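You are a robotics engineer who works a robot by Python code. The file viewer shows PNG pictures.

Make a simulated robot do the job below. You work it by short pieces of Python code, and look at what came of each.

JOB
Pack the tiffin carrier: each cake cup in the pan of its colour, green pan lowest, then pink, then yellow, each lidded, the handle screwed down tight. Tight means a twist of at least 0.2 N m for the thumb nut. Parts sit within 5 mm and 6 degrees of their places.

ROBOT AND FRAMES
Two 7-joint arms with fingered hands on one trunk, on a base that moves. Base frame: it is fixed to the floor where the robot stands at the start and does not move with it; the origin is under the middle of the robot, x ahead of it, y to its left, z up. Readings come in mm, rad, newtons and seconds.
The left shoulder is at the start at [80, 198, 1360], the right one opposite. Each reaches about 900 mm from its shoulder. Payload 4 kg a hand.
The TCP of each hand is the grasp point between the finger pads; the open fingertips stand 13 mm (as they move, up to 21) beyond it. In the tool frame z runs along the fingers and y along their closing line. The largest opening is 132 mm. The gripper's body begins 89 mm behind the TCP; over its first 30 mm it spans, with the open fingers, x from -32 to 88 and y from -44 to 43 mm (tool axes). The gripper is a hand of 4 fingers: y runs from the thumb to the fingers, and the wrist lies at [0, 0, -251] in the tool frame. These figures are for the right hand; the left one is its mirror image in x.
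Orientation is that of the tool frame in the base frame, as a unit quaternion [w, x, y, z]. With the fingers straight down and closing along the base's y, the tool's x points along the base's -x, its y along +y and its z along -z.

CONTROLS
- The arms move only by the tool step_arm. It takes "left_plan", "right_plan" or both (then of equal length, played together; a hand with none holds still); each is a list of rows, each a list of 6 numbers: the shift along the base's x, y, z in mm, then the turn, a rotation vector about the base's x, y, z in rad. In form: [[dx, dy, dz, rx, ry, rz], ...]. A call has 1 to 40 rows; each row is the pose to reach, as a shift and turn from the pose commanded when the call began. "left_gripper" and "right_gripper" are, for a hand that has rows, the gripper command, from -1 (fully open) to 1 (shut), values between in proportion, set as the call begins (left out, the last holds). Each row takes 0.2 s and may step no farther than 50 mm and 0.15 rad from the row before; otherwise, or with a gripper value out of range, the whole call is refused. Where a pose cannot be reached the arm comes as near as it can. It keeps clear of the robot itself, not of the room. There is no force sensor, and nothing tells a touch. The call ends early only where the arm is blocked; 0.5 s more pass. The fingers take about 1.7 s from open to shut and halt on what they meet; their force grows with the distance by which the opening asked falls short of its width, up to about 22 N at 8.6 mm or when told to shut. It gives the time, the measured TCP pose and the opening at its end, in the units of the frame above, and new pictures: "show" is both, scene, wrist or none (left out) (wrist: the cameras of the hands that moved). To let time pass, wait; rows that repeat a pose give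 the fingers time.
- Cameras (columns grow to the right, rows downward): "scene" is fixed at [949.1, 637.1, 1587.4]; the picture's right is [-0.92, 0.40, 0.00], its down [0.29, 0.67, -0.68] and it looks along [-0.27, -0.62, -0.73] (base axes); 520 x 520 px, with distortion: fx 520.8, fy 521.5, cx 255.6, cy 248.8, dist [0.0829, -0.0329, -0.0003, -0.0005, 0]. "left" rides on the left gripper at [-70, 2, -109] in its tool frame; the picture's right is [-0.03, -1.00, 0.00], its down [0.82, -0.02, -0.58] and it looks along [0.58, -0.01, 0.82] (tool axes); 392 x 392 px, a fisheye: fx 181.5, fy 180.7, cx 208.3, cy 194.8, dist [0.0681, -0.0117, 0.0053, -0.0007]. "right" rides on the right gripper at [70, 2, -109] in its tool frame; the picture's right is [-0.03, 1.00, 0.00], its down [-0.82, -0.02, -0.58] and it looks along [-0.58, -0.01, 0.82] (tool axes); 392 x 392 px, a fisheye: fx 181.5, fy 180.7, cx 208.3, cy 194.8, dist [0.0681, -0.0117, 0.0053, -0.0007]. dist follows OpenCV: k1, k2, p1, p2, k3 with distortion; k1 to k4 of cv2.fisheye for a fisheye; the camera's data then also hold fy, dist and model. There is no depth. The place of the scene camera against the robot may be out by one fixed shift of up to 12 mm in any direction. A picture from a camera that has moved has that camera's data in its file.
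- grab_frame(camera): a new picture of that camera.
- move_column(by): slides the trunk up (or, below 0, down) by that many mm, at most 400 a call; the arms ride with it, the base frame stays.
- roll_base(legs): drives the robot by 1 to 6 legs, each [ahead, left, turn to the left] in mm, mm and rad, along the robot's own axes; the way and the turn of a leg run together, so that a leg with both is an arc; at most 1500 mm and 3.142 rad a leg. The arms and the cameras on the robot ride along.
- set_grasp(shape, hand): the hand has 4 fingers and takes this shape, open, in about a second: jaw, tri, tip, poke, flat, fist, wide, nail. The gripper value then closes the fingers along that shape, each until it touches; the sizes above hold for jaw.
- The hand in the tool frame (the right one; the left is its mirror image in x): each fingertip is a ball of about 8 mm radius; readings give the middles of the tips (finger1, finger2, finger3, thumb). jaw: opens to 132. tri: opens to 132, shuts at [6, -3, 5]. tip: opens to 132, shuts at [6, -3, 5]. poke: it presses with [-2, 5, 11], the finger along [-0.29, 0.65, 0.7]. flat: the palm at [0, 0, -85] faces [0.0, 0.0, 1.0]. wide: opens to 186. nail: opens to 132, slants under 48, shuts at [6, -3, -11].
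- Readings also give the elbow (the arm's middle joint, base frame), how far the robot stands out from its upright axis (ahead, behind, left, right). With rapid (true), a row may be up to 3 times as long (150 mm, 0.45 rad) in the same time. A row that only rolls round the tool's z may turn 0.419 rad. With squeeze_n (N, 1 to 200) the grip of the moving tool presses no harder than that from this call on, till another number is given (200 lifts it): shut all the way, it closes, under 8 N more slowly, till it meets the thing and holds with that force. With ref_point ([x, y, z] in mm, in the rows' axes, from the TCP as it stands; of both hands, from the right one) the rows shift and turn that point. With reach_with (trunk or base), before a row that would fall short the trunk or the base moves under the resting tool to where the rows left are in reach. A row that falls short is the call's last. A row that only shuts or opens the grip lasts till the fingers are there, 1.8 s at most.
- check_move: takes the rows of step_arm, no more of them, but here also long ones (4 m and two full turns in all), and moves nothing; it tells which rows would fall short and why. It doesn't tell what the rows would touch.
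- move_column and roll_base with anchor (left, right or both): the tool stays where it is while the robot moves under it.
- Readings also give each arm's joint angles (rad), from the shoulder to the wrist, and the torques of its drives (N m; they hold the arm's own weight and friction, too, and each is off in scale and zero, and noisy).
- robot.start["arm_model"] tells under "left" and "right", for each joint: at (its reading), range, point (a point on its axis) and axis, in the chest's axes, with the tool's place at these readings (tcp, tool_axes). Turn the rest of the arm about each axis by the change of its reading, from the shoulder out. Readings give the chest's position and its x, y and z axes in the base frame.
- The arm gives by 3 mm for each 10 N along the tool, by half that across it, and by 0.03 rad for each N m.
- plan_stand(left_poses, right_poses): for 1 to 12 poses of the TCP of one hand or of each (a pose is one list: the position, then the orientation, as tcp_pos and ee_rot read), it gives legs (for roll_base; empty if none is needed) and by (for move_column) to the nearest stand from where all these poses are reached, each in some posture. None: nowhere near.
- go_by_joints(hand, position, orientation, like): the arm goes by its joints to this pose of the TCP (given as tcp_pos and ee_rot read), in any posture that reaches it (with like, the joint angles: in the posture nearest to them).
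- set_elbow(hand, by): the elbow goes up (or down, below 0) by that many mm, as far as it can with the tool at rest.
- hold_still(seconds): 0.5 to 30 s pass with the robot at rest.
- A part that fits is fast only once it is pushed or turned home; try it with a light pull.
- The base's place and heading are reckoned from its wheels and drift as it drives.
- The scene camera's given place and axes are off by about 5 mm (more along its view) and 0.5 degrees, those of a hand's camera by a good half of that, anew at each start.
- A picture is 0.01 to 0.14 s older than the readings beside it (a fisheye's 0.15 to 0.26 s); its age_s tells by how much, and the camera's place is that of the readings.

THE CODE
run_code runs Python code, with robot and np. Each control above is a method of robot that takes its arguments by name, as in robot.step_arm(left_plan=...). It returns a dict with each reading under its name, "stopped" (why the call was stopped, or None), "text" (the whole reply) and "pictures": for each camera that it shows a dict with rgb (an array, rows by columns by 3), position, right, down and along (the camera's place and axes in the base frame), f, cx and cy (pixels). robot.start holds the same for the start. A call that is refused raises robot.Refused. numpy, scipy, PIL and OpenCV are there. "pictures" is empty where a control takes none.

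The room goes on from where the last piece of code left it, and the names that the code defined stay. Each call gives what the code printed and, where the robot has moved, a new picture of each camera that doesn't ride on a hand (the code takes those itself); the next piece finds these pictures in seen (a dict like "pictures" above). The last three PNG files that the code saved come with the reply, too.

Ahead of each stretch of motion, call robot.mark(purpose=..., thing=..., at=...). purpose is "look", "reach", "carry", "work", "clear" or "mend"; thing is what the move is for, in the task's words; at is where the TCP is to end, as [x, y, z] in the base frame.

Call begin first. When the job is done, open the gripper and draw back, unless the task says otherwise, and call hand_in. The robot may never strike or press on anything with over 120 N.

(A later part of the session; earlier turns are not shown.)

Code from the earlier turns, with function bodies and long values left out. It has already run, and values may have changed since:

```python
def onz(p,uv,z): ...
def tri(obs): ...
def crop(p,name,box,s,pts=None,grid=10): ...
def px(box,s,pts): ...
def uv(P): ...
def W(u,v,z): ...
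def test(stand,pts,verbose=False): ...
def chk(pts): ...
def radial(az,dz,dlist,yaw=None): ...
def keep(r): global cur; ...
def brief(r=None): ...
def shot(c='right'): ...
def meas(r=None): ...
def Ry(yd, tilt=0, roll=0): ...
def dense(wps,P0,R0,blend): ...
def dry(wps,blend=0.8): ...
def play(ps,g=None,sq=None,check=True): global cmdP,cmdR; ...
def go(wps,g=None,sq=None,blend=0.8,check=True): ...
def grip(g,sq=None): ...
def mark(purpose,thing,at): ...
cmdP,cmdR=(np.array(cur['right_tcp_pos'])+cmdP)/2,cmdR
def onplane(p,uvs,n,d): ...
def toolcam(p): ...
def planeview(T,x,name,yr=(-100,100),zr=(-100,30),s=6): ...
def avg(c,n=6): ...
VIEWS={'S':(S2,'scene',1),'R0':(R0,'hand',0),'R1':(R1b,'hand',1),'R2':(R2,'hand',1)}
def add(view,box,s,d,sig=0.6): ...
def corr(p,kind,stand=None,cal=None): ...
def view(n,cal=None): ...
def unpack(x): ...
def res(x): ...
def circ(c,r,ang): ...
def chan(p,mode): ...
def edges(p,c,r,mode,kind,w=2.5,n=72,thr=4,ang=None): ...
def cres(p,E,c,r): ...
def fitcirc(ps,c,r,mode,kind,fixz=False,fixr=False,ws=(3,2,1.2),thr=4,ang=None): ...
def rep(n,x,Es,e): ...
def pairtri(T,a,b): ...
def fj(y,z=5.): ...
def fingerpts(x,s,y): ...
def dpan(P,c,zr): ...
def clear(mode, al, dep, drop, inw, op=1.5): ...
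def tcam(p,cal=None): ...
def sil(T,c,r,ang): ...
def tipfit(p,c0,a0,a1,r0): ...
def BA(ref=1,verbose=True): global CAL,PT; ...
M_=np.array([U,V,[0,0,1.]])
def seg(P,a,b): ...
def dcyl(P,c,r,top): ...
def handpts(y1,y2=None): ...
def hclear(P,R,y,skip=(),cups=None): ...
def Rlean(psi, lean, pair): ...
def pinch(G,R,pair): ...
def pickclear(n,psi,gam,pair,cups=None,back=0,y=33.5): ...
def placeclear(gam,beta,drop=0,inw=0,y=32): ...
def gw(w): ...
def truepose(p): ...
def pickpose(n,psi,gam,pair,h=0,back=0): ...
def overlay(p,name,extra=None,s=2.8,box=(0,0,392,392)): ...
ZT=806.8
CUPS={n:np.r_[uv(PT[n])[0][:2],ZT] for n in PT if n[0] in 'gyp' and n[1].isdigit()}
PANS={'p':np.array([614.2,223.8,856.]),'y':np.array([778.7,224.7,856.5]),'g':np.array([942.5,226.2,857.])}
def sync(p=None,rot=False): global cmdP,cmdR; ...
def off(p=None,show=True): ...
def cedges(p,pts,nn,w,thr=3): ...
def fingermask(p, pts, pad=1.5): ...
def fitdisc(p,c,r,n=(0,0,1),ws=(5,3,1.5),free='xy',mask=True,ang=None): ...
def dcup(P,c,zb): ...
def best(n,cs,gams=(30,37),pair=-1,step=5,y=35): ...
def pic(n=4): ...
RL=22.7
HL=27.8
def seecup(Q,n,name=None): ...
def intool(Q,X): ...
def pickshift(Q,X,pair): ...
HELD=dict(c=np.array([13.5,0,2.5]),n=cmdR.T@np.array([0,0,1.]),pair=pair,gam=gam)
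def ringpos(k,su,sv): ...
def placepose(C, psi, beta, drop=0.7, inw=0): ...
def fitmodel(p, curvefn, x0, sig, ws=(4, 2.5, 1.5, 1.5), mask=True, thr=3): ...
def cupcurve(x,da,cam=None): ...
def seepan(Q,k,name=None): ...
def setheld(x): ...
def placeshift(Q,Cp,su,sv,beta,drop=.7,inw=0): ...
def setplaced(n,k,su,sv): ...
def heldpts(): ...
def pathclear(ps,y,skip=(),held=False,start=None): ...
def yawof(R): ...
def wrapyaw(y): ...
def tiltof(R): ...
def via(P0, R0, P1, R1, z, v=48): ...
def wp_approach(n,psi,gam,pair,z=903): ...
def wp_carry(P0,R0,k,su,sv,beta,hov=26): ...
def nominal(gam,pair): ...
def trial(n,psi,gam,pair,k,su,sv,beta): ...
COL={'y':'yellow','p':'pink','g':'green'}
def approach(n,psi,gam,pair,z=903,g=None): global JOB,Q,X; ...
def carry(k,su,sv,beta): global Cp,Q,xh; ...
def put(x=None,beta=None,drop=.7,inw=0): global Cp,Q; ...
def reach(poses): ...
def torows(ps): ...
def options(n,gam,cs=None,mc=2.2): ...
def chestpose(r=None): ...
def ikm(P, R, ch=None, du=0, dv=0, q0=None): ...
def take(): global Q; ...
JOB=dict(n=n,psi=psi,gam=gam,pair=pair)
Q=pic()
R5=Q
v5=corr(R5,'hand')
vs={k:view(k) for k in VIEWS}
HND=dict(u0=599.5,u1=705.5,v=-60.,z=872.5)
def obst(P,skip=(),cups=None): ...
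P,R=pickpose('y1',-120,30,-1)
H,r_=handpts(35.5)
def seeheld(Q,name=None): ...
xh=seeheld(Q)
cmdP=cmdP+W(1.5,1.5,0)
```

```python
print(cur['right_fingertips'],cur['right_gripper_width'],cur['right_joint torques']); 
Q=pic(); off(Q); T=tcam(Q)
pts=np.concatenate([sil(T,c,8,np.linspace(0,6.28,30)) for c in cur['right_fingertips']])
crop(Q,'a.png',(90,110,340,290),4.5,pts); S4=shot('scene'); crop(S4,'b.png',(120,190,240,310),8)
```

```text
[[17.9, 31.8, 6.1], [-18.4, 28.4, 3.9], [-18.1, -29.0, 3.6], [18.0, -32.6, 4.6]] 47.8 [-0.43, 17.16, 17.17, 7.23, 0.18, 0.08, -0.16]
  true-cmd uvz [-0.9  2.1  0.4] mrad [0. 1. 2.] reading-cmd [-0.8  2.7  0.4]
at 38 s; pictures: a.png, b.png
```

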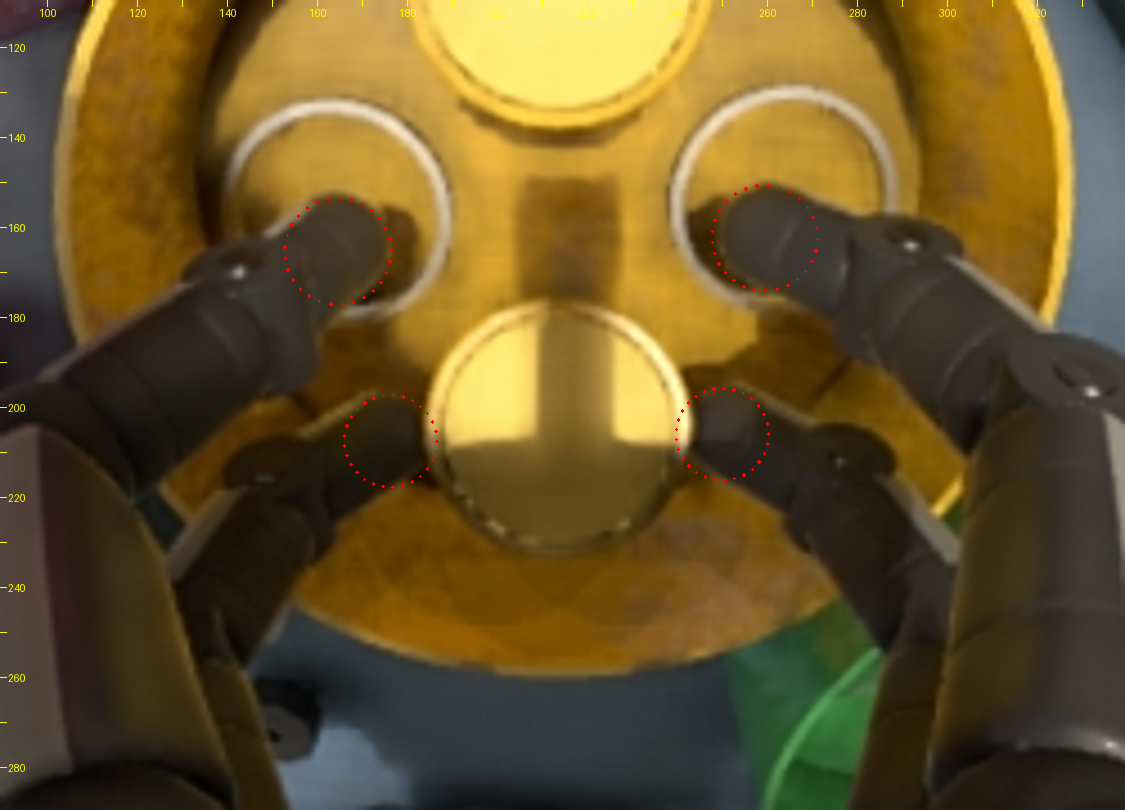

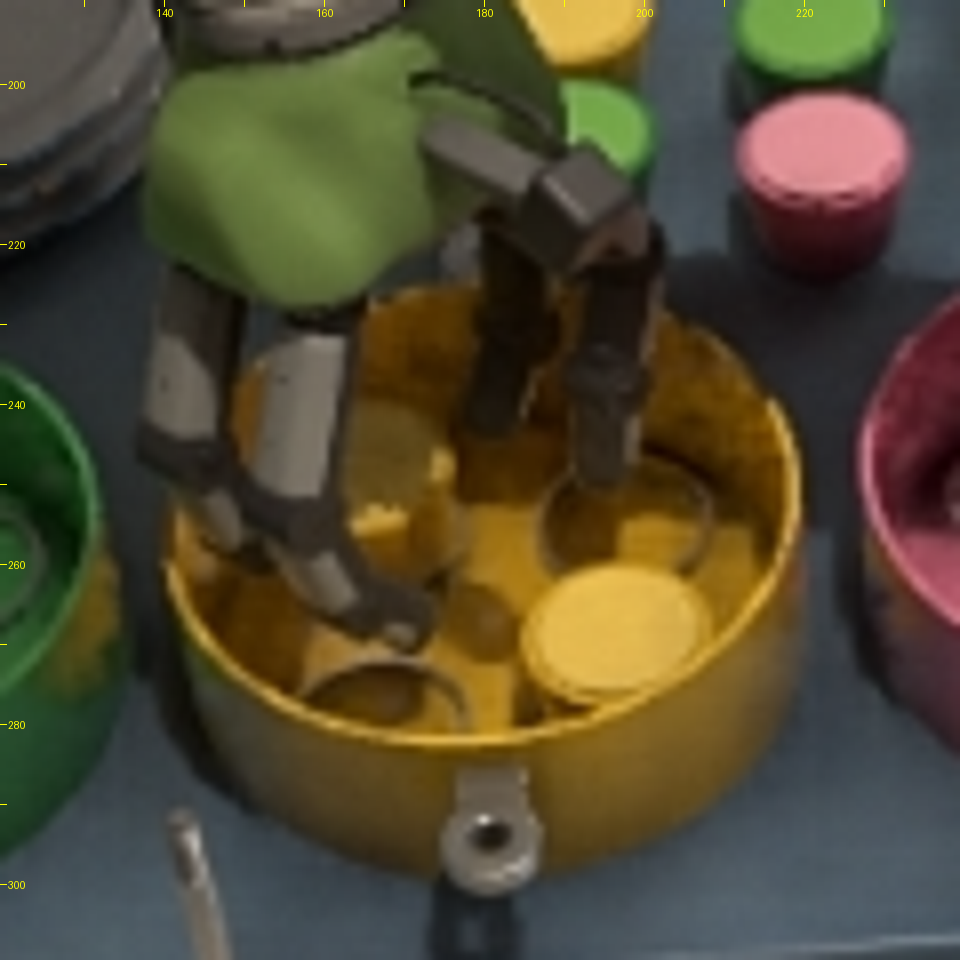

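```python
keep(robot.hold_still(seconds=0.5)); print(cur['right_fingertips'],cur['right_gripper_width'])
Q=pic(); Cp=seepan(Q,'y'); crop(Q,'a.png',(90,110,340,290),4)
```

```text
[[17.9, 31.8, 6.1], [-17.6, 32.4, 4.9], [-18.4, -32.0, 4.9], [18.0, -32.6, 4.6]] 48.8
  pan y [778.5 225.9 857.1] map [778.7 224.7 856.5] 93 0.27
at 38 s; pictures: scene, a.png
```

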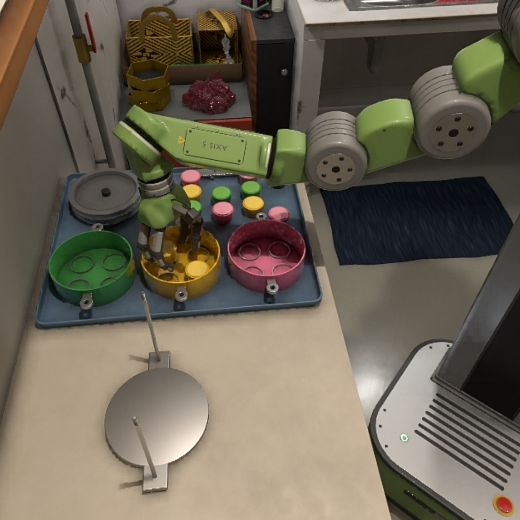

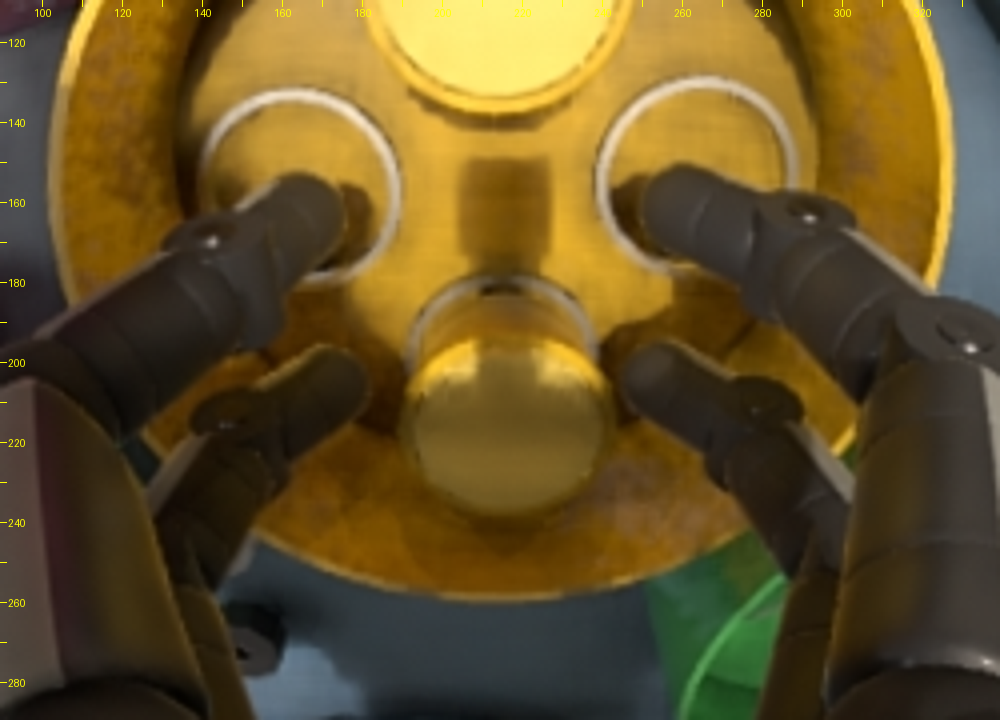

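```python
CUPS['y1']=uv(Cp+W(30.3,-30.3,-46.8))[0]; Xc=seecup(Q,'y1'); print('off ring',(uv(Xc)[0]-CUPS['y1']).round(1)); setplaced('y1','y',1,-1)
def put(x=None,beta=None,drop=.7,inw=0):
    global Q,Cp
    setheld(xh if x is None else x); j=JOB; beta=beta or j['beta']; P,R=placeshift(Q,Cp,j['su'],j['sv'],beta,drop,inw)
    Pn,Rn=placepose(ringpos(j['k'],j['su'],j['sv']),np.degrees(np.arctan2(j['sv'],j['su'])),beta,drop,inw); cl=hclear(Pn,Rn,32.5,(j['n'],))
    print('  shift',uv(P-cmdP)[0].round(1),'clear',cl)
    assert np.hypot(*(P-cmdP)[:2])<8 and -33<(P-cmdP)[2]<-17 and cl[0]>1
    go([(P+[0,0,10],R,12),(P,R,8)],blend=.4); print('  ',cur['right_fingertips'])
    mark('clear',COL[j['k']]+' cake cup',cmdP+[0,0,50]); play([(cmdP,cmdR)]*(1 if j['pair']>0 else 3),gw(49),200,False)
    tp=np.array(cur['right_fingertips']); print('  open',tp.tolist())
    if tp[1,1]-tp[2,1]<62 or tp[0,1]-tp[3,1]<62: keep(robot.hold_still(seconds=0.5)); print('  open',cur['right_fingertips'])
    Q=pic(); Cp=seepan(Q,j['k']); n=j['n']; CUPS[n]=uv(Cp+W(30.3*j['su'],30.3*j['sv'],-46.8))[0]; Xc=seecup(Q,n,'c.png'); print('  off ring',(uv(Xc)[0]-CUPS[n]).round(1)); setplaced(n,j['k'],j['su'],j['sv'])
def placeopts(x=None):
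    setheld(xh if x is None else x); j=JOB; H,r=handpts(32.5)
    for beta in (18,20,22,24):
        o=[]
        for drop in (1,2.5):
            P,R=placepose(ringpos(j['k'],j['su'],j['sv']),np.degrees(np.arctan2(j['sv'],j['su'])),beta,drop); D=obst((H@R.T+P)@M_.T,(j['n'],))
            o.append((drop,round(float((D['pan'+j['k']]-r).min()),1),round(float(min((D[m]-r).min() for m in CUPS if m!=j['n'])),1)))
        print('  beta',beta,o)
trial('y4',130,40,1,'y',-1,-1,22)
approach('y4',130,40,1)
```

```text
cup y1 [811.4 195.3 837.7] free z -0.8 n 76 res 0.24 map [808.8 195.6]
off ring [ 2.6 -0.3 27.4]
y4 130 40 1 | every row is in reach | rows 11 20 | pick 6.4 appr (5.3, 'y1', 0) carry [(2.7, 'y1', 19), (4.8, 'pany', 19)] open (np.float64(1.9), 'pany')
t 40.6 stop None uvz [634.4  67.7 864.9] yaw -49.9 zax [ 0.41 -0.49 -0.77] w 48.8 chest 1303.6 q [ 1.13 -0.4   0.46  1.88  2.31  1.6   1.63]
  true-cmd uvz [-0.6 -0.7  0.1] mrad [2. 3. 1.] reading-cmd [-0.1  1.4  0.2]
  cup y4 [624.   79.9 833.8] free z -1.6 n 60 res 0.29 map [627.7  74.4]
  shift [ -3.    6.2 -20.9]
at 41 s; pictures: scene, a.png
```

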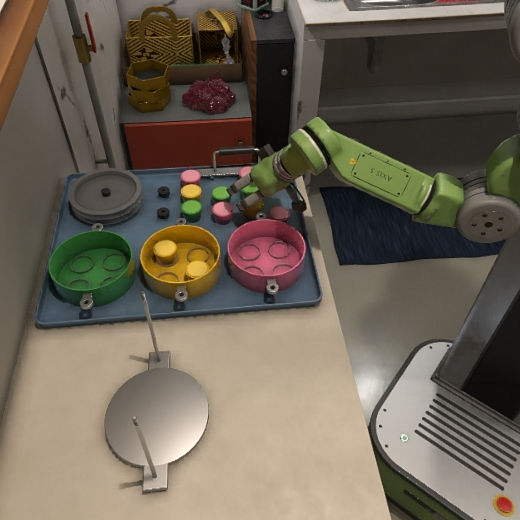

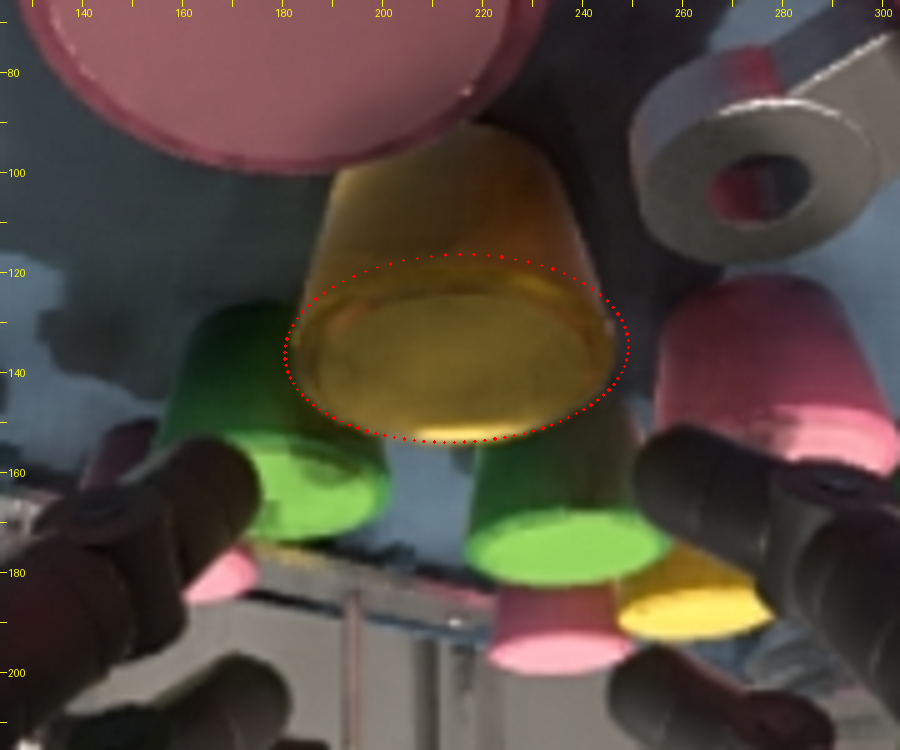

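```python
Q=pic(); off(Q); print(cur['right_joint torques'],cur['right_fingertips']); overlay(corr(Q,'hand'),'a.png')
vq=corr(Q,'hand')
for m,c0 in (('y4',W(627.7,74.4,830)),('g2',W(692,35.4,831)),('p4',W(576.8,112.3,831)),('p1',W(759,-28,831))):
    x,k,e,cv=fitdisc(vq,c0,RL,free='xyz',ws=(5,3,2,1.5)); print(m,uv(x[:3]).round(1),k,e)
```

```text
true-cmd uvz [-0.6 -0.7  0.1] mrad [2. 3. 1.] reading-cmd [-0.1  1.4  0.2]
[-0.84, 4.59, 12.16, 8.03, -0.37, -0.55, -0.16] [[17.9, 31.8, 6.1], [-17.6, 32.4, 4.9], [-18.4, -32.5, 4.8], [18.0, -32.6, 4.6]]
y4 [[627.5  75.3 831. ]] 85 0.24
g2 [[695.   34.5 830.6]] 68 0.19
p4 [[576.8 112.7 830.4]] 86 0.15
p1 [[734.1   0.  840.8]] 62 0.17
at 41 s; pictures: a.png
```

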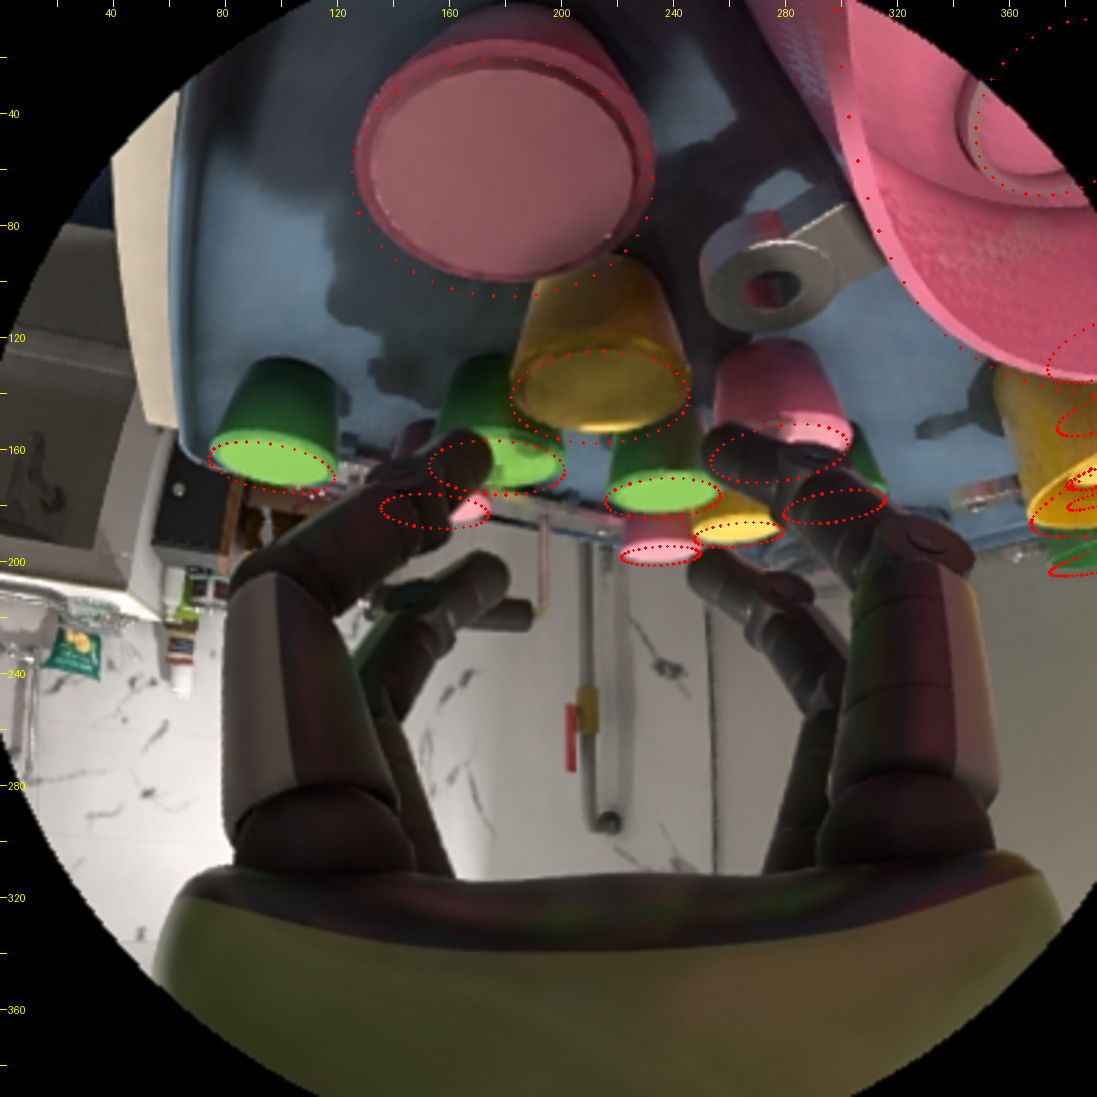

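```python
print(robot.grab_frame(camera='right')['taken'],cur['time_s'])
keep(robot.hold_still(seconds=0.5)); brief(); Q=pic(); off(Q); vq=corr(Q,'hand')
for m,c0 in (('y4',W(627.7,74.4,832)),('p4',W(576.8,112.3,832))):
    x,k,e,cv=fitdisc(vq,c0,RL,free='xyz',ws=(5,3,2,1.5)); print(m,uv(x[:3]).round(1),k,e)
```

```text
40.6
t 41.1 stop None uvz [633.7  68.  864.7] yaw -49.9 zax [ 0.41 -0.49 -0.77] w 48.8 chest 1303.6 q [ 1.13 -0.4   0.46  1.88  2.31  1.6   1.63]
  true-cmd uvz [-1.2 -0.4 -0.1] mrad [2. 3. 1.] reading-cmd [-0.8  1.7 -0. ]
y4 [[626.8  74.9 834.1]] 85 0.18
p4 [[576.2 112.3 833.5]] 87 0.17
at 41 s; pictures: scene
```

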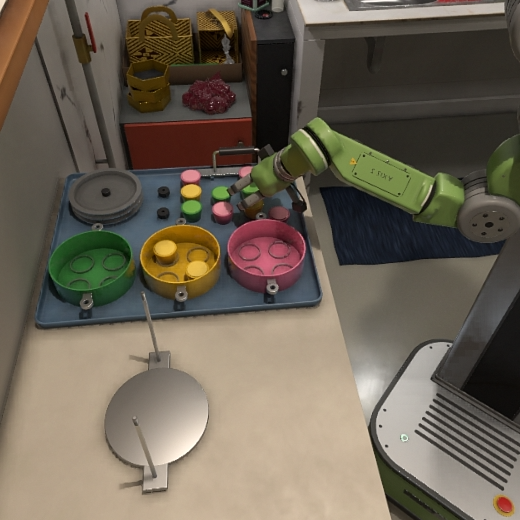

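```python
def go(wps,g=None,sq=None,blend=0.8,check=True,settle=1):
    ps=dense(wps,cmdP,cmdR,blend); return play(ps+[ps[-1]]*settle,g,sq,check)
AN=np.linspace(0,2*np.pi,90,endpoint=False)
def seecup(Q,n,name=None):
    vq=corr(Q,'hand'); c=CUPS[n]; c0=W(c[0],c[1],c[2]+HL); res=[]
    for dz in (0,-2.5,2.5):
        x,k,e,cv=fitdisc(vq,c0+[0,0,dz],RL,free='xyz',ws=(5,3,2,1.5)); res.append((e/k+.0002*np.linalg.norm(x[:3]-c0),x,k,e,cv))
    _,x,k,e,cv=min(res,key=lambda a:a[0]); zf=x[2]-c0[2]
    steep=abs((x[:3]-vq['position'])[2])/np.linalg.norm(x[:3]-vq['position'])
    x,k,e,cv=fitdisc(vq,x[:3]-[0,0,zf*(.5 if steep>.8 else .2)],RL,free='xy',ws=(2,1.5))
    print('  cup',n,uv(x[:3])[0].round(1),'free z',round(zf,1),'n',k,'res',e,'map',c[:2].round(1))
    if name: m=cv.mean(0).astype(int); crop(Q,name,(m[0]-90,max(m[1]-70,0),m[0]+90,max(m[1]-70,0)+150),4,cv)
    return x[:3]
X=seecup(Q,'y4'); take(); carry('y',-1,-1,22); placeopts()
```

```text
cup y4 [626.7  75.  834.2] free z -0.5 n 82 res 0.19 map [627.7  74.4]
  dz seen -20.3 by command -20.0
  cup y4 [626.6  75.6 835.1] free z 0.6 n 77 res 0.25 map [627.7  74.4]
  in tool [14.7  0.2  1.2] nominal [14.4  0.   1.2] [[17.4, 35.1, 6.1], [-17.7, 35.5, 5.0], [-17.9, -35.0, 5.3], [18.5, -35.0, 5.3]]
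  grip 35.6 [[18.3, 26.9, 4.9], [-17.4, 17.9, 2.8], [-18.1, -18.3, 3.9], [18.3, -26.9, 4.6]]
Traceback (most recent call last):
  File "code60", line 15, in <module>
    X=seecup(Q,'y4'); take(); carry('y',-1,-1,22); placeopts()
                      ~~~~^^
  File "code51", line 11, in take
    assert 54<used[0,1]-used[1,1]<62
           ^^^^^^^^^^^^^^^^^^^^^^^^^
AssertionError
at 44 s; pictures: scene, a.png
```

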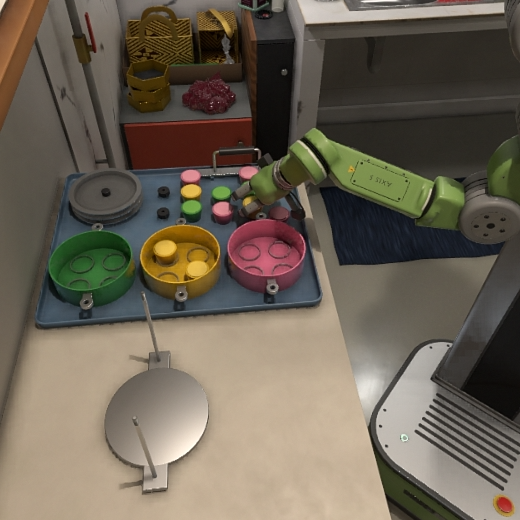

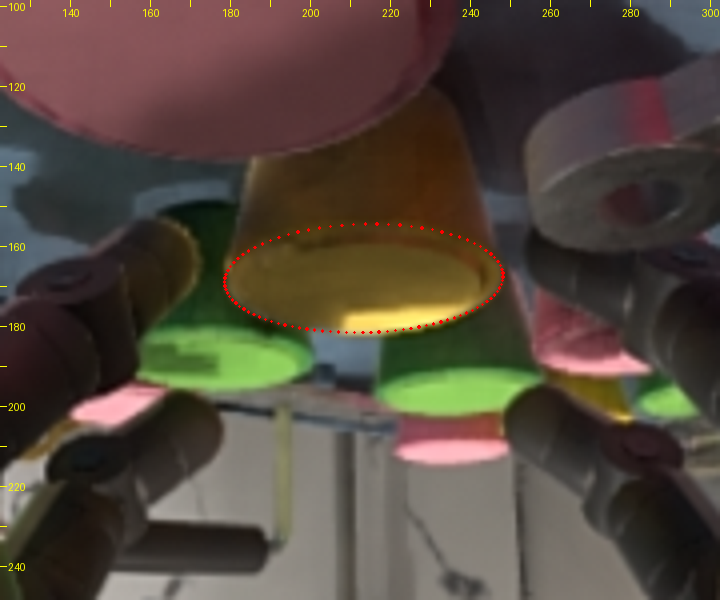

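```python
Q=pic(); xh=seeheld(Q,'a.png')
```

```text
held [14.2 -0.2  0.6 38.4] was [14.4  0.   1.2] 40.0 47 0.11
at 44 s; pictures: a.png
```

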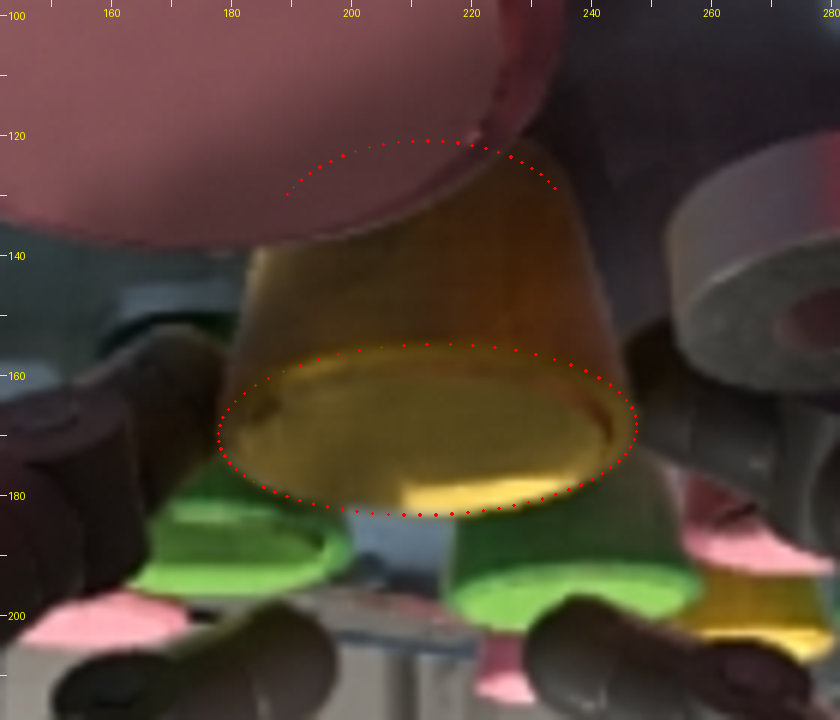

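```python
def take():
    global Q
    n,pair=JOB['n'],JOB['pair']; d=pickshift(Q,X,pair); exp=(pickpose(n,JOB['psi'],JOB['gam'],pair)[0]-cmdP)[2]; print('  dz seen',d[2].round(1),'by command',exp.round(1))
    assert np.hypot(d[0],d[1])<7 and abs(d[2]-exp)<4,d
    d[2]=(2*d[2]+exp)/3
    tgt=cmdP+d; go([(tgt+[0,0,16.5],None,7),(tgt,None,9)],g=gw(55),sq=200,blend=.4,settle=0)
    Q=pic(); X2=seecup(Q,n,'a.png'); t=intool(Q,X2); nominal(JOB['gam'],pair); print('  in tool',t.round(1),'nominal',HELD['c'].round(1),cur['right_fingertips'])
    assert np.linalg.norm(t-HELD['c'])<4
    grip(gw(36),6); print('  grip',cur['right_gripper_width'],cur['right_fingertips']); tp=np.array(cur['right_fingertips']); used=tp[[0,3]] if pair>0 else tp[[1,2]]
    assert 52.5<used[0,1]-used[1,1]<62
carry('y',-1,-1,22); placeopts()
```

```text
t 49.0 stop None uvz [766.3 214.2 873.8] yaw 45.2 zax [ 0.22  0.22 -0.95] w 38.0 chest 1303.6 q [ 1.08  0.11  0.65  1.17  2.65  2.2  -0.17]
   [[17.8, 28.1, 6.1], [-18.1, 23.5, 4.2], [-17.6, -22.5, 5.0], [18.2, -27.9, 4.8]]
  true-cmd uvz [0.2 0.1 0.2] mrad [ 2. -3.  2.] reading-cmd [ 0.3  2.2 -0.5]
  held [15.3 -1.1  0.3 38.9] was [14.4  0.   1.2] 40.0 45 0.26
  pan y [779.8 225.8 857.9] map [778.7 224.7 856.5] 67 0.19
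  beta 18 [(1, -0.6, 3.5), (2.5, 0.1, 4.5)]
  beta 20 [(1, 0.6, 2.6), (2.5, 1.3, 3.7)]
  beta 22 [(1, 1.9, 1.7), (2.5, 2.5, 2.8)]
  beta 24 [(1, 3.1, 0.7), (2.5, 3.5, 2.0)]
at 49 s; pictures: scene, b.png
```

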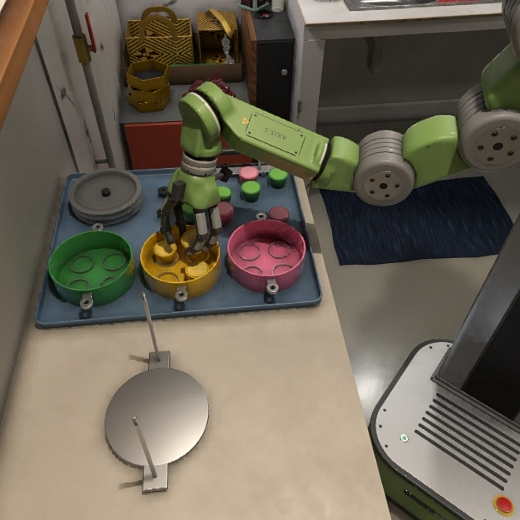

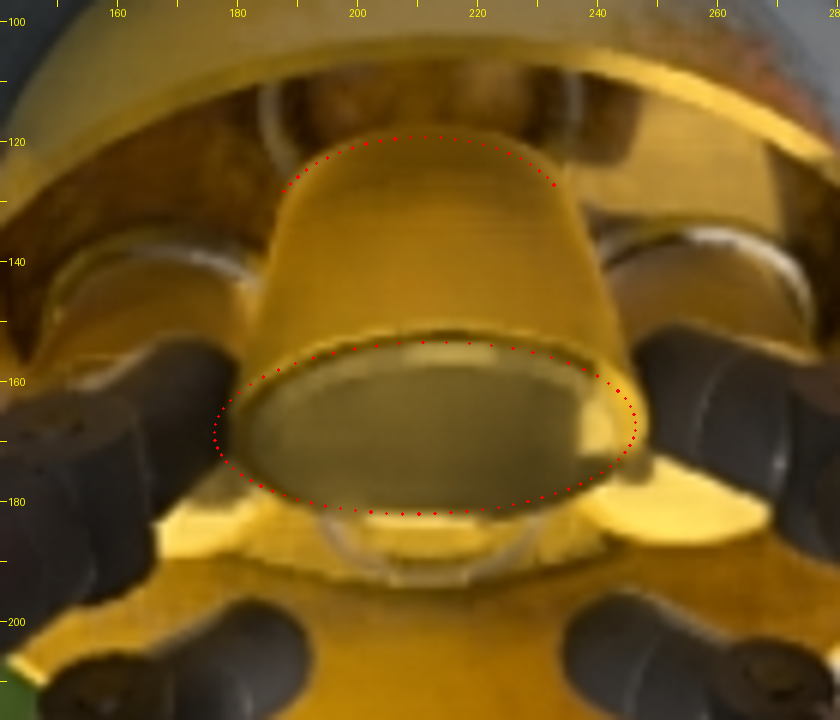

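```python
put([15,0,.5,38],22,2.0)
print(best('y2',CUPS,(40,),y=35.5)); trial('y2',60,40,-1,'y',1,1,22); trial('y2',120,40,-1,'y',1,1,22)
```

```text
shift [  1.6   1.8 -24.5] clear (np.float64(2.3), 'y1')
   [[17.8, 28.1, 6.1], [-18.1, 23.5, 4.2], [-17.3, -24.6, 4.5], [18.2, -27.9, 4.8]]
  open [[17.2, 33.1, 6.1], [-18.1, 27.9, 3.8], [-18.0, -29.0, 4.7], [17.8, -31.5, 4.6]]
  open [[17.2, 33.1, 6.1], [-18.1, 27.9, 3.8], [-18.0, -29.0, 4.7], [17.8, -31.5, 4.6]]
  pan y [778.7 225.2 858.5] map [778.7 224.7 856.5] 61 0.31
  cup y4 [750.7 197.  838. ] free z -1.8 n 74 res 0.19 map [748.4 194.9]
  off ring [ 2.3  2.1 26.3]
[(40, [(-70, 9.2), (60, 5.8), (125, 6.5)])]
y2 60 40 -1 | every row is in reach | rows 12 13 | pick 5.8 appr (6.1, 'y3', 0) carry [(2.7, 'y1', 12), (4.7, 'pany', 12)] open (np.float64(1.9), 'pany')
y2 120 40 -1 | every row is in reach | rows 16 18 | pick 3.6 appr (6.5, 'y3', 0) carry [(2.7, 'y1', 17), (4.8, 'pany', 17)] open (np.float64(1.9), 'pany')
at 52 s; pictures: scene, c.png
```

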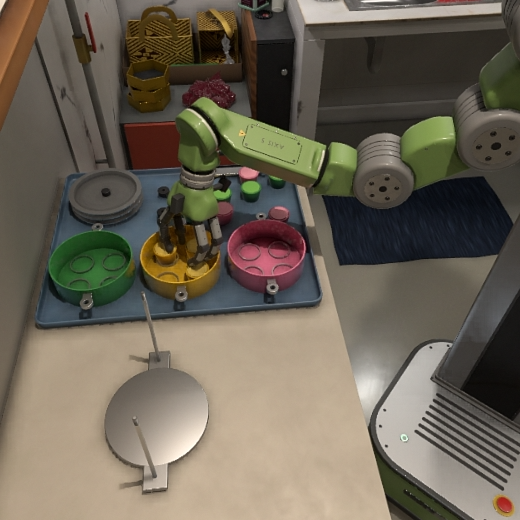

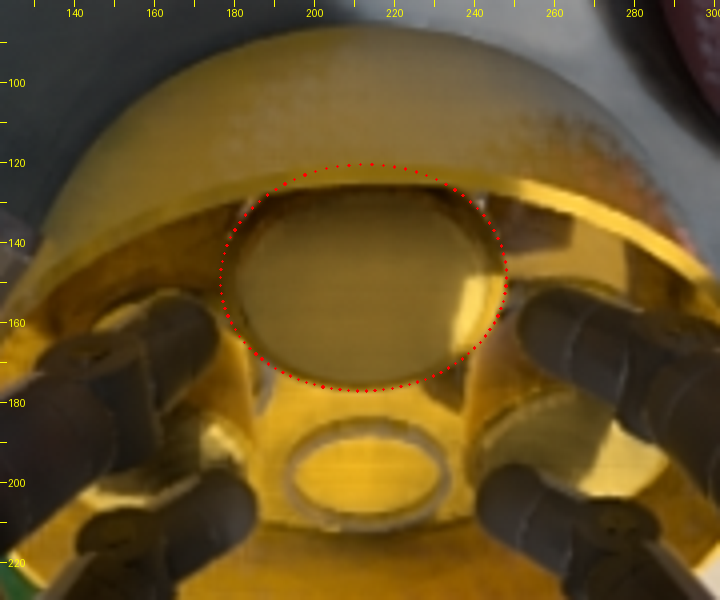

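```python
off(Q); Pc,Rc=truepose(Q); print(uv(np.array(cur['right_fingertips'])@Rc.T+Pc),cur['right_joint torques'],cur['chest position'])
approach('y2',60,40,-1); print(cur['right_fingertips'])
overlay(corr(Q,'hand'),'b.png'); crop(shot('scene'),'c.png',(130,200,240,310),8)
```

```text
true-cmd uvz [ 0.3  0.9 -1.3] mrad [-3. -2.  4.] reading-cmd [-0.1 -0.2 -1.2]
[[734.03 227.45 837.78]
 [761.13 247.46 849.77]
 [801.65 207.5  849.07]
 [779.2  181.26 839.28]] [-0.42, 12.69, 16.15, 7.14, 0.28, -0.06, -0.16] [172.7, 314.0, 1303.6]
t 54.7 stop None uvz [756.   16.8 864.7] yaw 60.2 zax [-0.32 -0.56 -0.77] w 48.2 chest 1304.2 q [ 1.02  0.79  0.26  0.4   1.78  2.06 -0.37]
  true-cmd uvz [ 0.9  0.2 -0.4] mrad [1. 6. 2.] reading-cmd [ 1.8  2.1 -0. ]
  cup y2 [759.5  24.2 834.2] free z -0.7 n 90 res 0.11 map [759.5  23.9]
  shift [ -0.8   0.1 -19.9]
[[18.2, 32.3, 6.3], [-18.5, 32.1, 4.5], [-17.2, -31.9, 4.9], [17.8, -31.5, 4.6]]
at 55 s; pictures: scene, a.png, b.png, c.png
```

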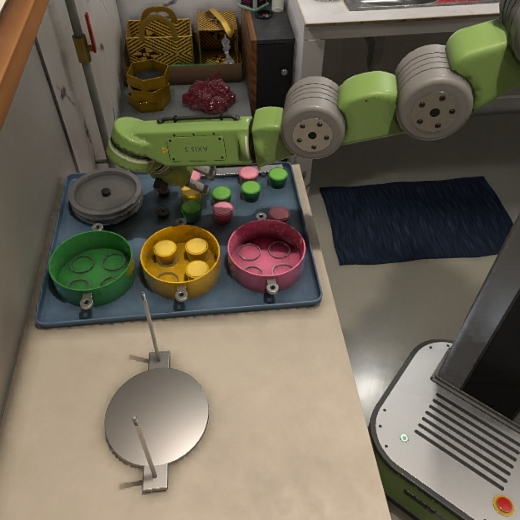

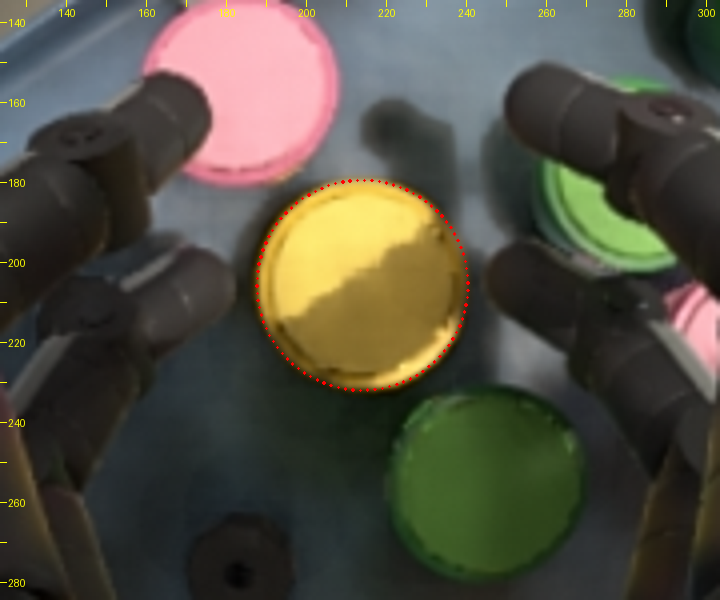

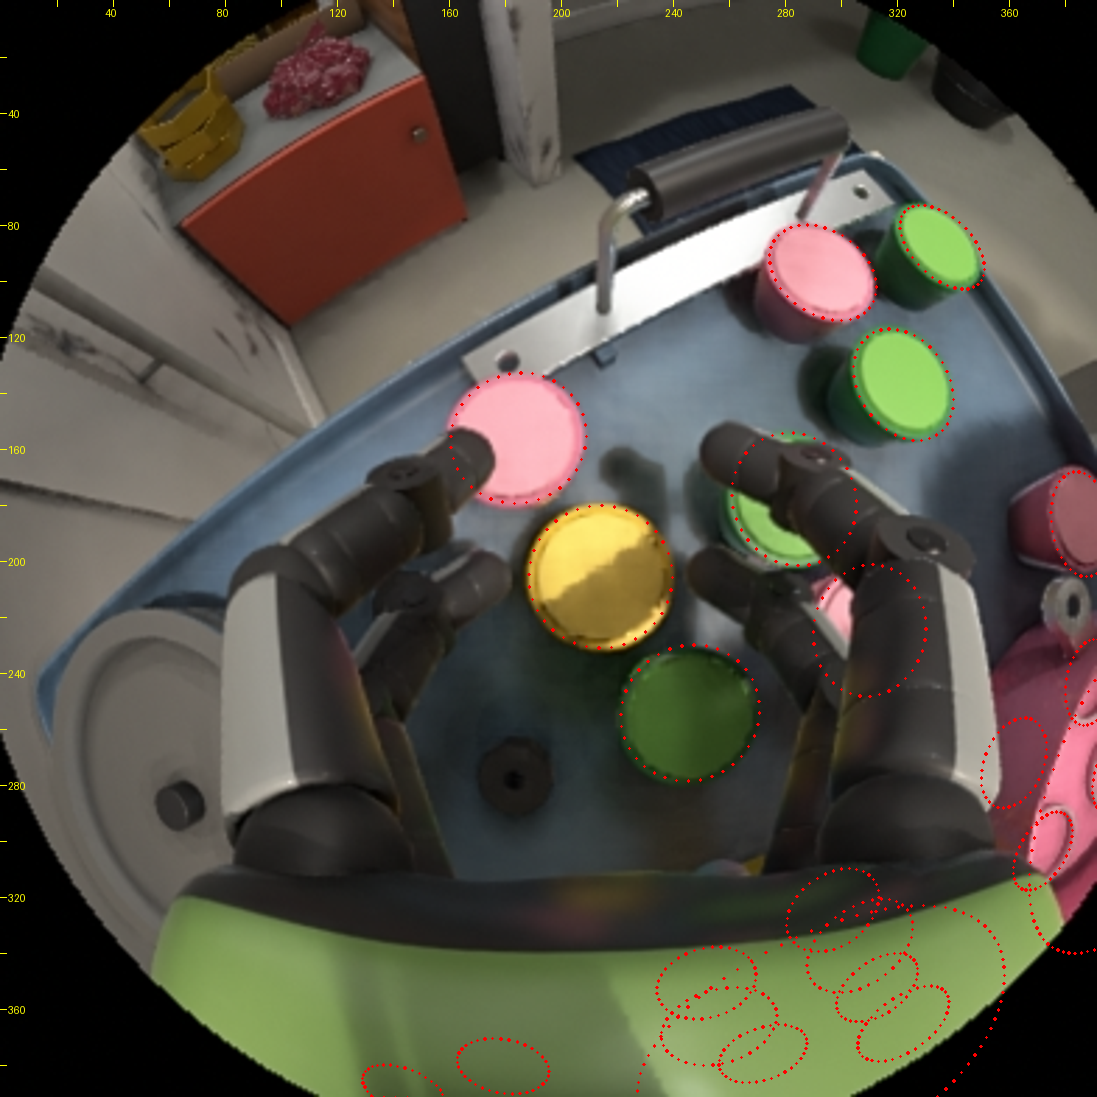

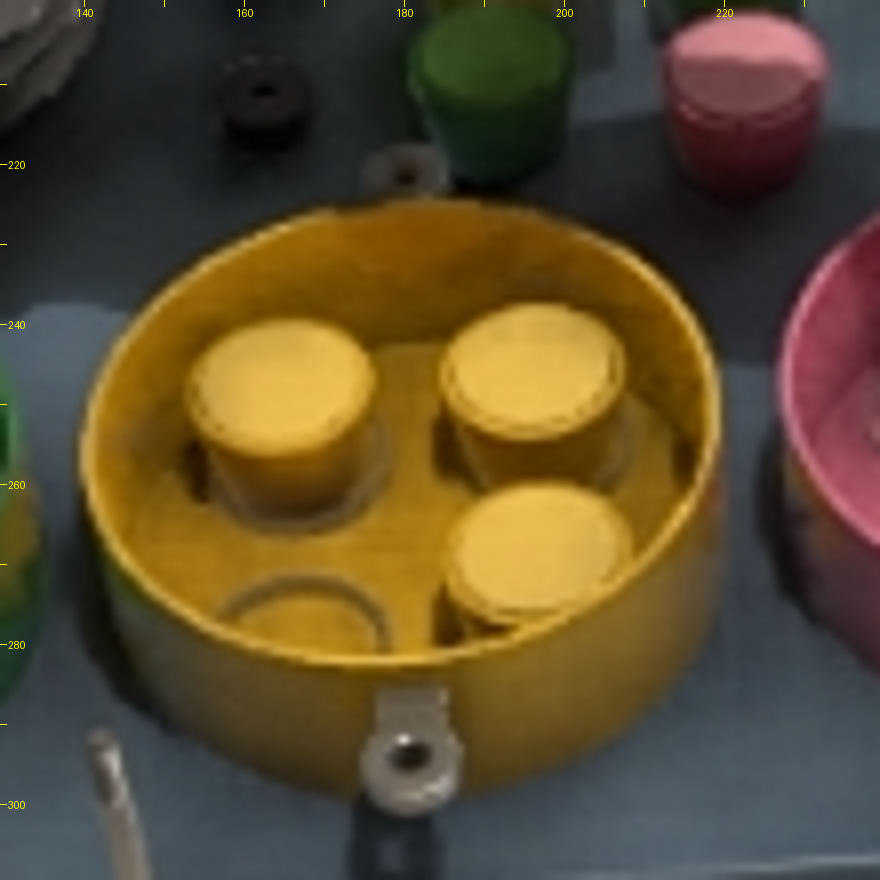

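```python
R6=Q
take(); carry('y',1,1,22); placeopts()
```

```text
dz seen -19.9 by command -20.0
  cup y2 [760.2  25.1 834.3] free z -0.6 n 90 res 0.1 map [759.5  23.9]
  in tool [-15.9  -0.3   0.5] nominal [-14.4   0.    1.2] [[17.9, 35.2, 6.3], [-18.3, 34.9, 5.1], [-17.4, -34.8, 4.4], [18.0, -34.5, 5.5]]
  grip 35.0 [[18.6, 24.9, 5.2], [-16.9, 28.2, 5.3], [-17.9, -28.2, 6.0], [17.9, -25.3, 5.8]]
t 59.6 stop None uvz [791.5 237.8 874.1] yaw 45.3 zax [-0.22 -0.22 -0.95] w 35.3 chest 1304.2 q [ 0.79  0.7   0.35  0.6   2.    2.41 -0.15]
   [[17.6, 25.6, 4.8], [-18.2, 27.6, 4.8], [-17.7, -26.5, 5.3], [17.9, -25.3, 5.8]]
  true-cmd uvz [ 0.3 -0.2  0.1] mrad [0. 4. 3.] reading-cmd [ 0.1  0.5 -0.2]
  held [-16.5   0.2   0.9 -38. ] was [-14.4   0.    1.2] -40.0 49 0.22
  pan y [778.8 226.7 854.4] map [778.7 224.7 856.5] 82 0.15
  beta 18 [(1, 1.2, 3.9), (2.5, 1.9, 4.0)]
  beta 20 [(1, 2.5, 3.0), (2.5, 3.1, 3.2)]
  beta 22 [(1, 3.7, 2.1), (2.5, 4.2, 2.4)]
  beta 24 [(1, 4.9, 1.1), (2.5, 5.2, 1.5)]
at 60 s; pictures: scene, a.png, b.png
```

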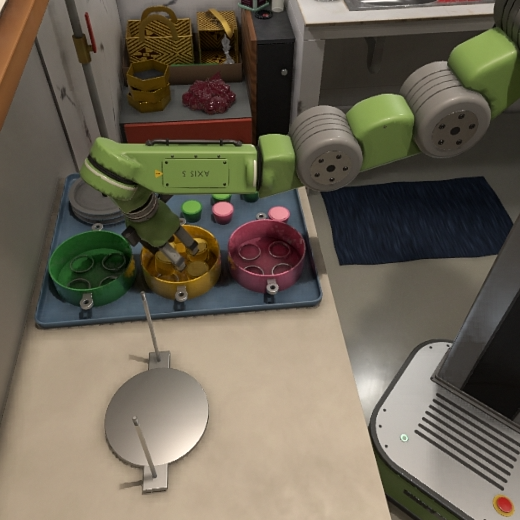

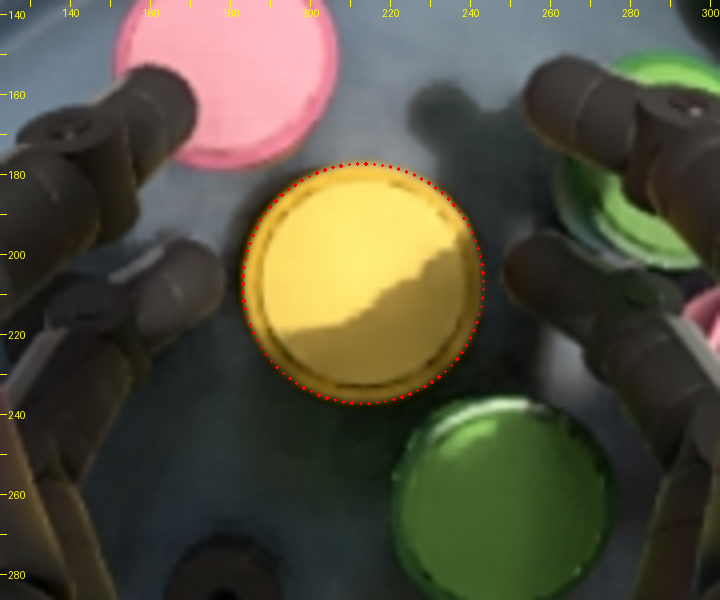

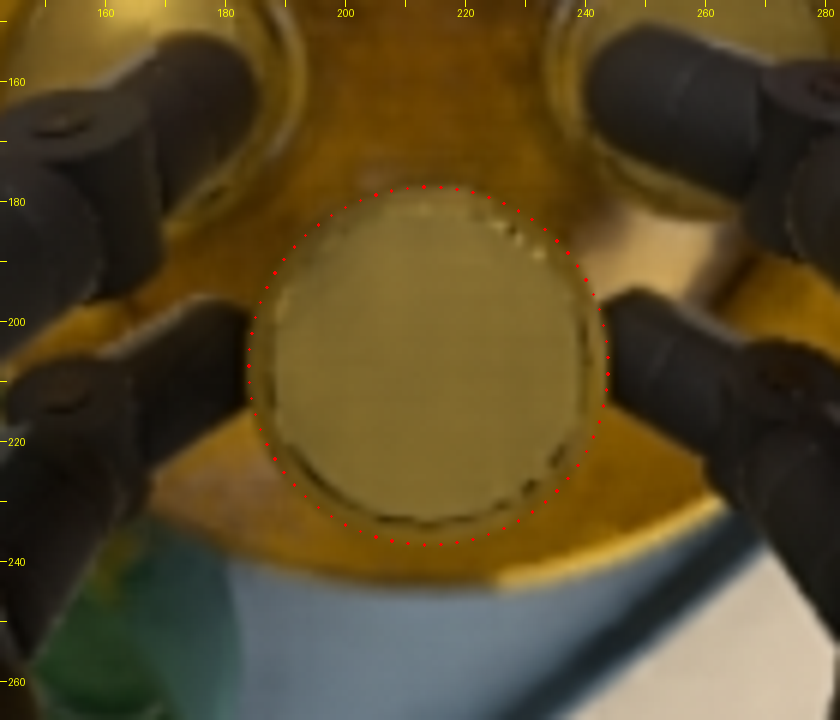

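```python
Cp[2]=855.6; put(None,21,1.5,0.3)
for m in ('p4','p2','p3','p1'): print(m,best(m,CUPS,(16,24,39),y=35.5))
trial('p4',65,16,-1,'p',-1,1,13); trial('p4',80,20,-1,'p',-1,1,16)
```

```text
shift [ -1.5   0.7 -26.3] clear (np.float64(2.3), 'y1')
   [[18.0, 24.9, 4.7], [-18.2, 27.6, 4.8], [-17.7, -26.5, 5.3], [17.9, -25.3, 5.8]]
  open [[18.1, 35.3, 6.2], [-17.9, 31.4, 4.6], [-18.1, -31.3, 5.7], [17.8, -32.8, 5.0]]
  pan y [779.4 225.7 858.1] map [778.7 224.7 856.5] 83 0.12
  cup y2 [809.4 255.2 836.5] free z -5.1 n 67 res 0.4 map [809.7 256. ]
  off ring [-0.3 -0.8 25.2]
p4 [(16, [(60, 14.5)]), (24, [(60, 14.5)]), (39, [(60, 9.7)])]
p2 [(16, [(120, 1.9)]), (24, [(-75, 1.3)]), (39, [])]
p3 [(16, [(-55, 10.4)]), (24, [(-120, 2.6), (-55, 9.2), (100, 2.7)]), (39, [(-125, 6.1), (-55, 6.0), (40, 2.1), (130, 8.5)])]
p1 [(16, [(-130, 14.5), (-100, 12.8), (-50, 5.8), (50, 14.5), (115, 5.8)]), (24, [(-150, 14.5), (-115, 14.5), (-55, 6.2), (50, 14.5), (115, 5.3)]), (39, [(-165, 14.5), (-135, 13.4), (-60, 3.9), (45, 14.5), (65, 12.4), (125, 3.7)])]
p4 65 16 -1 | every row is in reach | rows 10 17 | pick 14.0 appr (4.7, 'y2', 0) carry [(4.8, 'panp', 16), (5.3, 'panp', 16)] open (np.float64(3.0), 'panp')
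p4 80 20 -1 | every row is in reach | rows 10 15 | pick 2.9 appr (4.5, 'y2', 0) carry [(1.0, 'earp', 0), (2.3, 'earp', 0)] open (np.float64(3.7), 'panp')
at 63 s; pictures: scene, c.png
```

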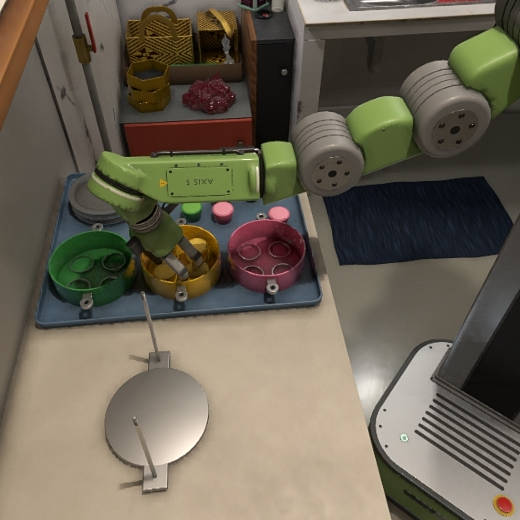

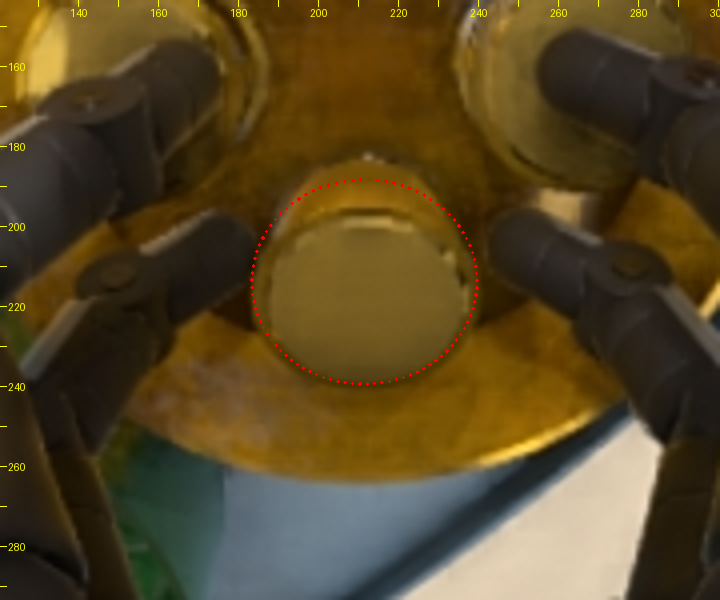

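```python
print(robot.grab_frame(camera='right')['taken'],cur['time_s'])
Q=pic(); crop(Q,'a.png',(150,150,280,275),8); crop(avg('scene'),'b.png',(130,215,225,305),9)
```

```text
62.7
scene frame noise 1.0951456832080388 [[949.1, 637.2, 1587.4], [949.1, 637.2, 1587.4]]
at 63 s; pictures: a.png, b.png
```

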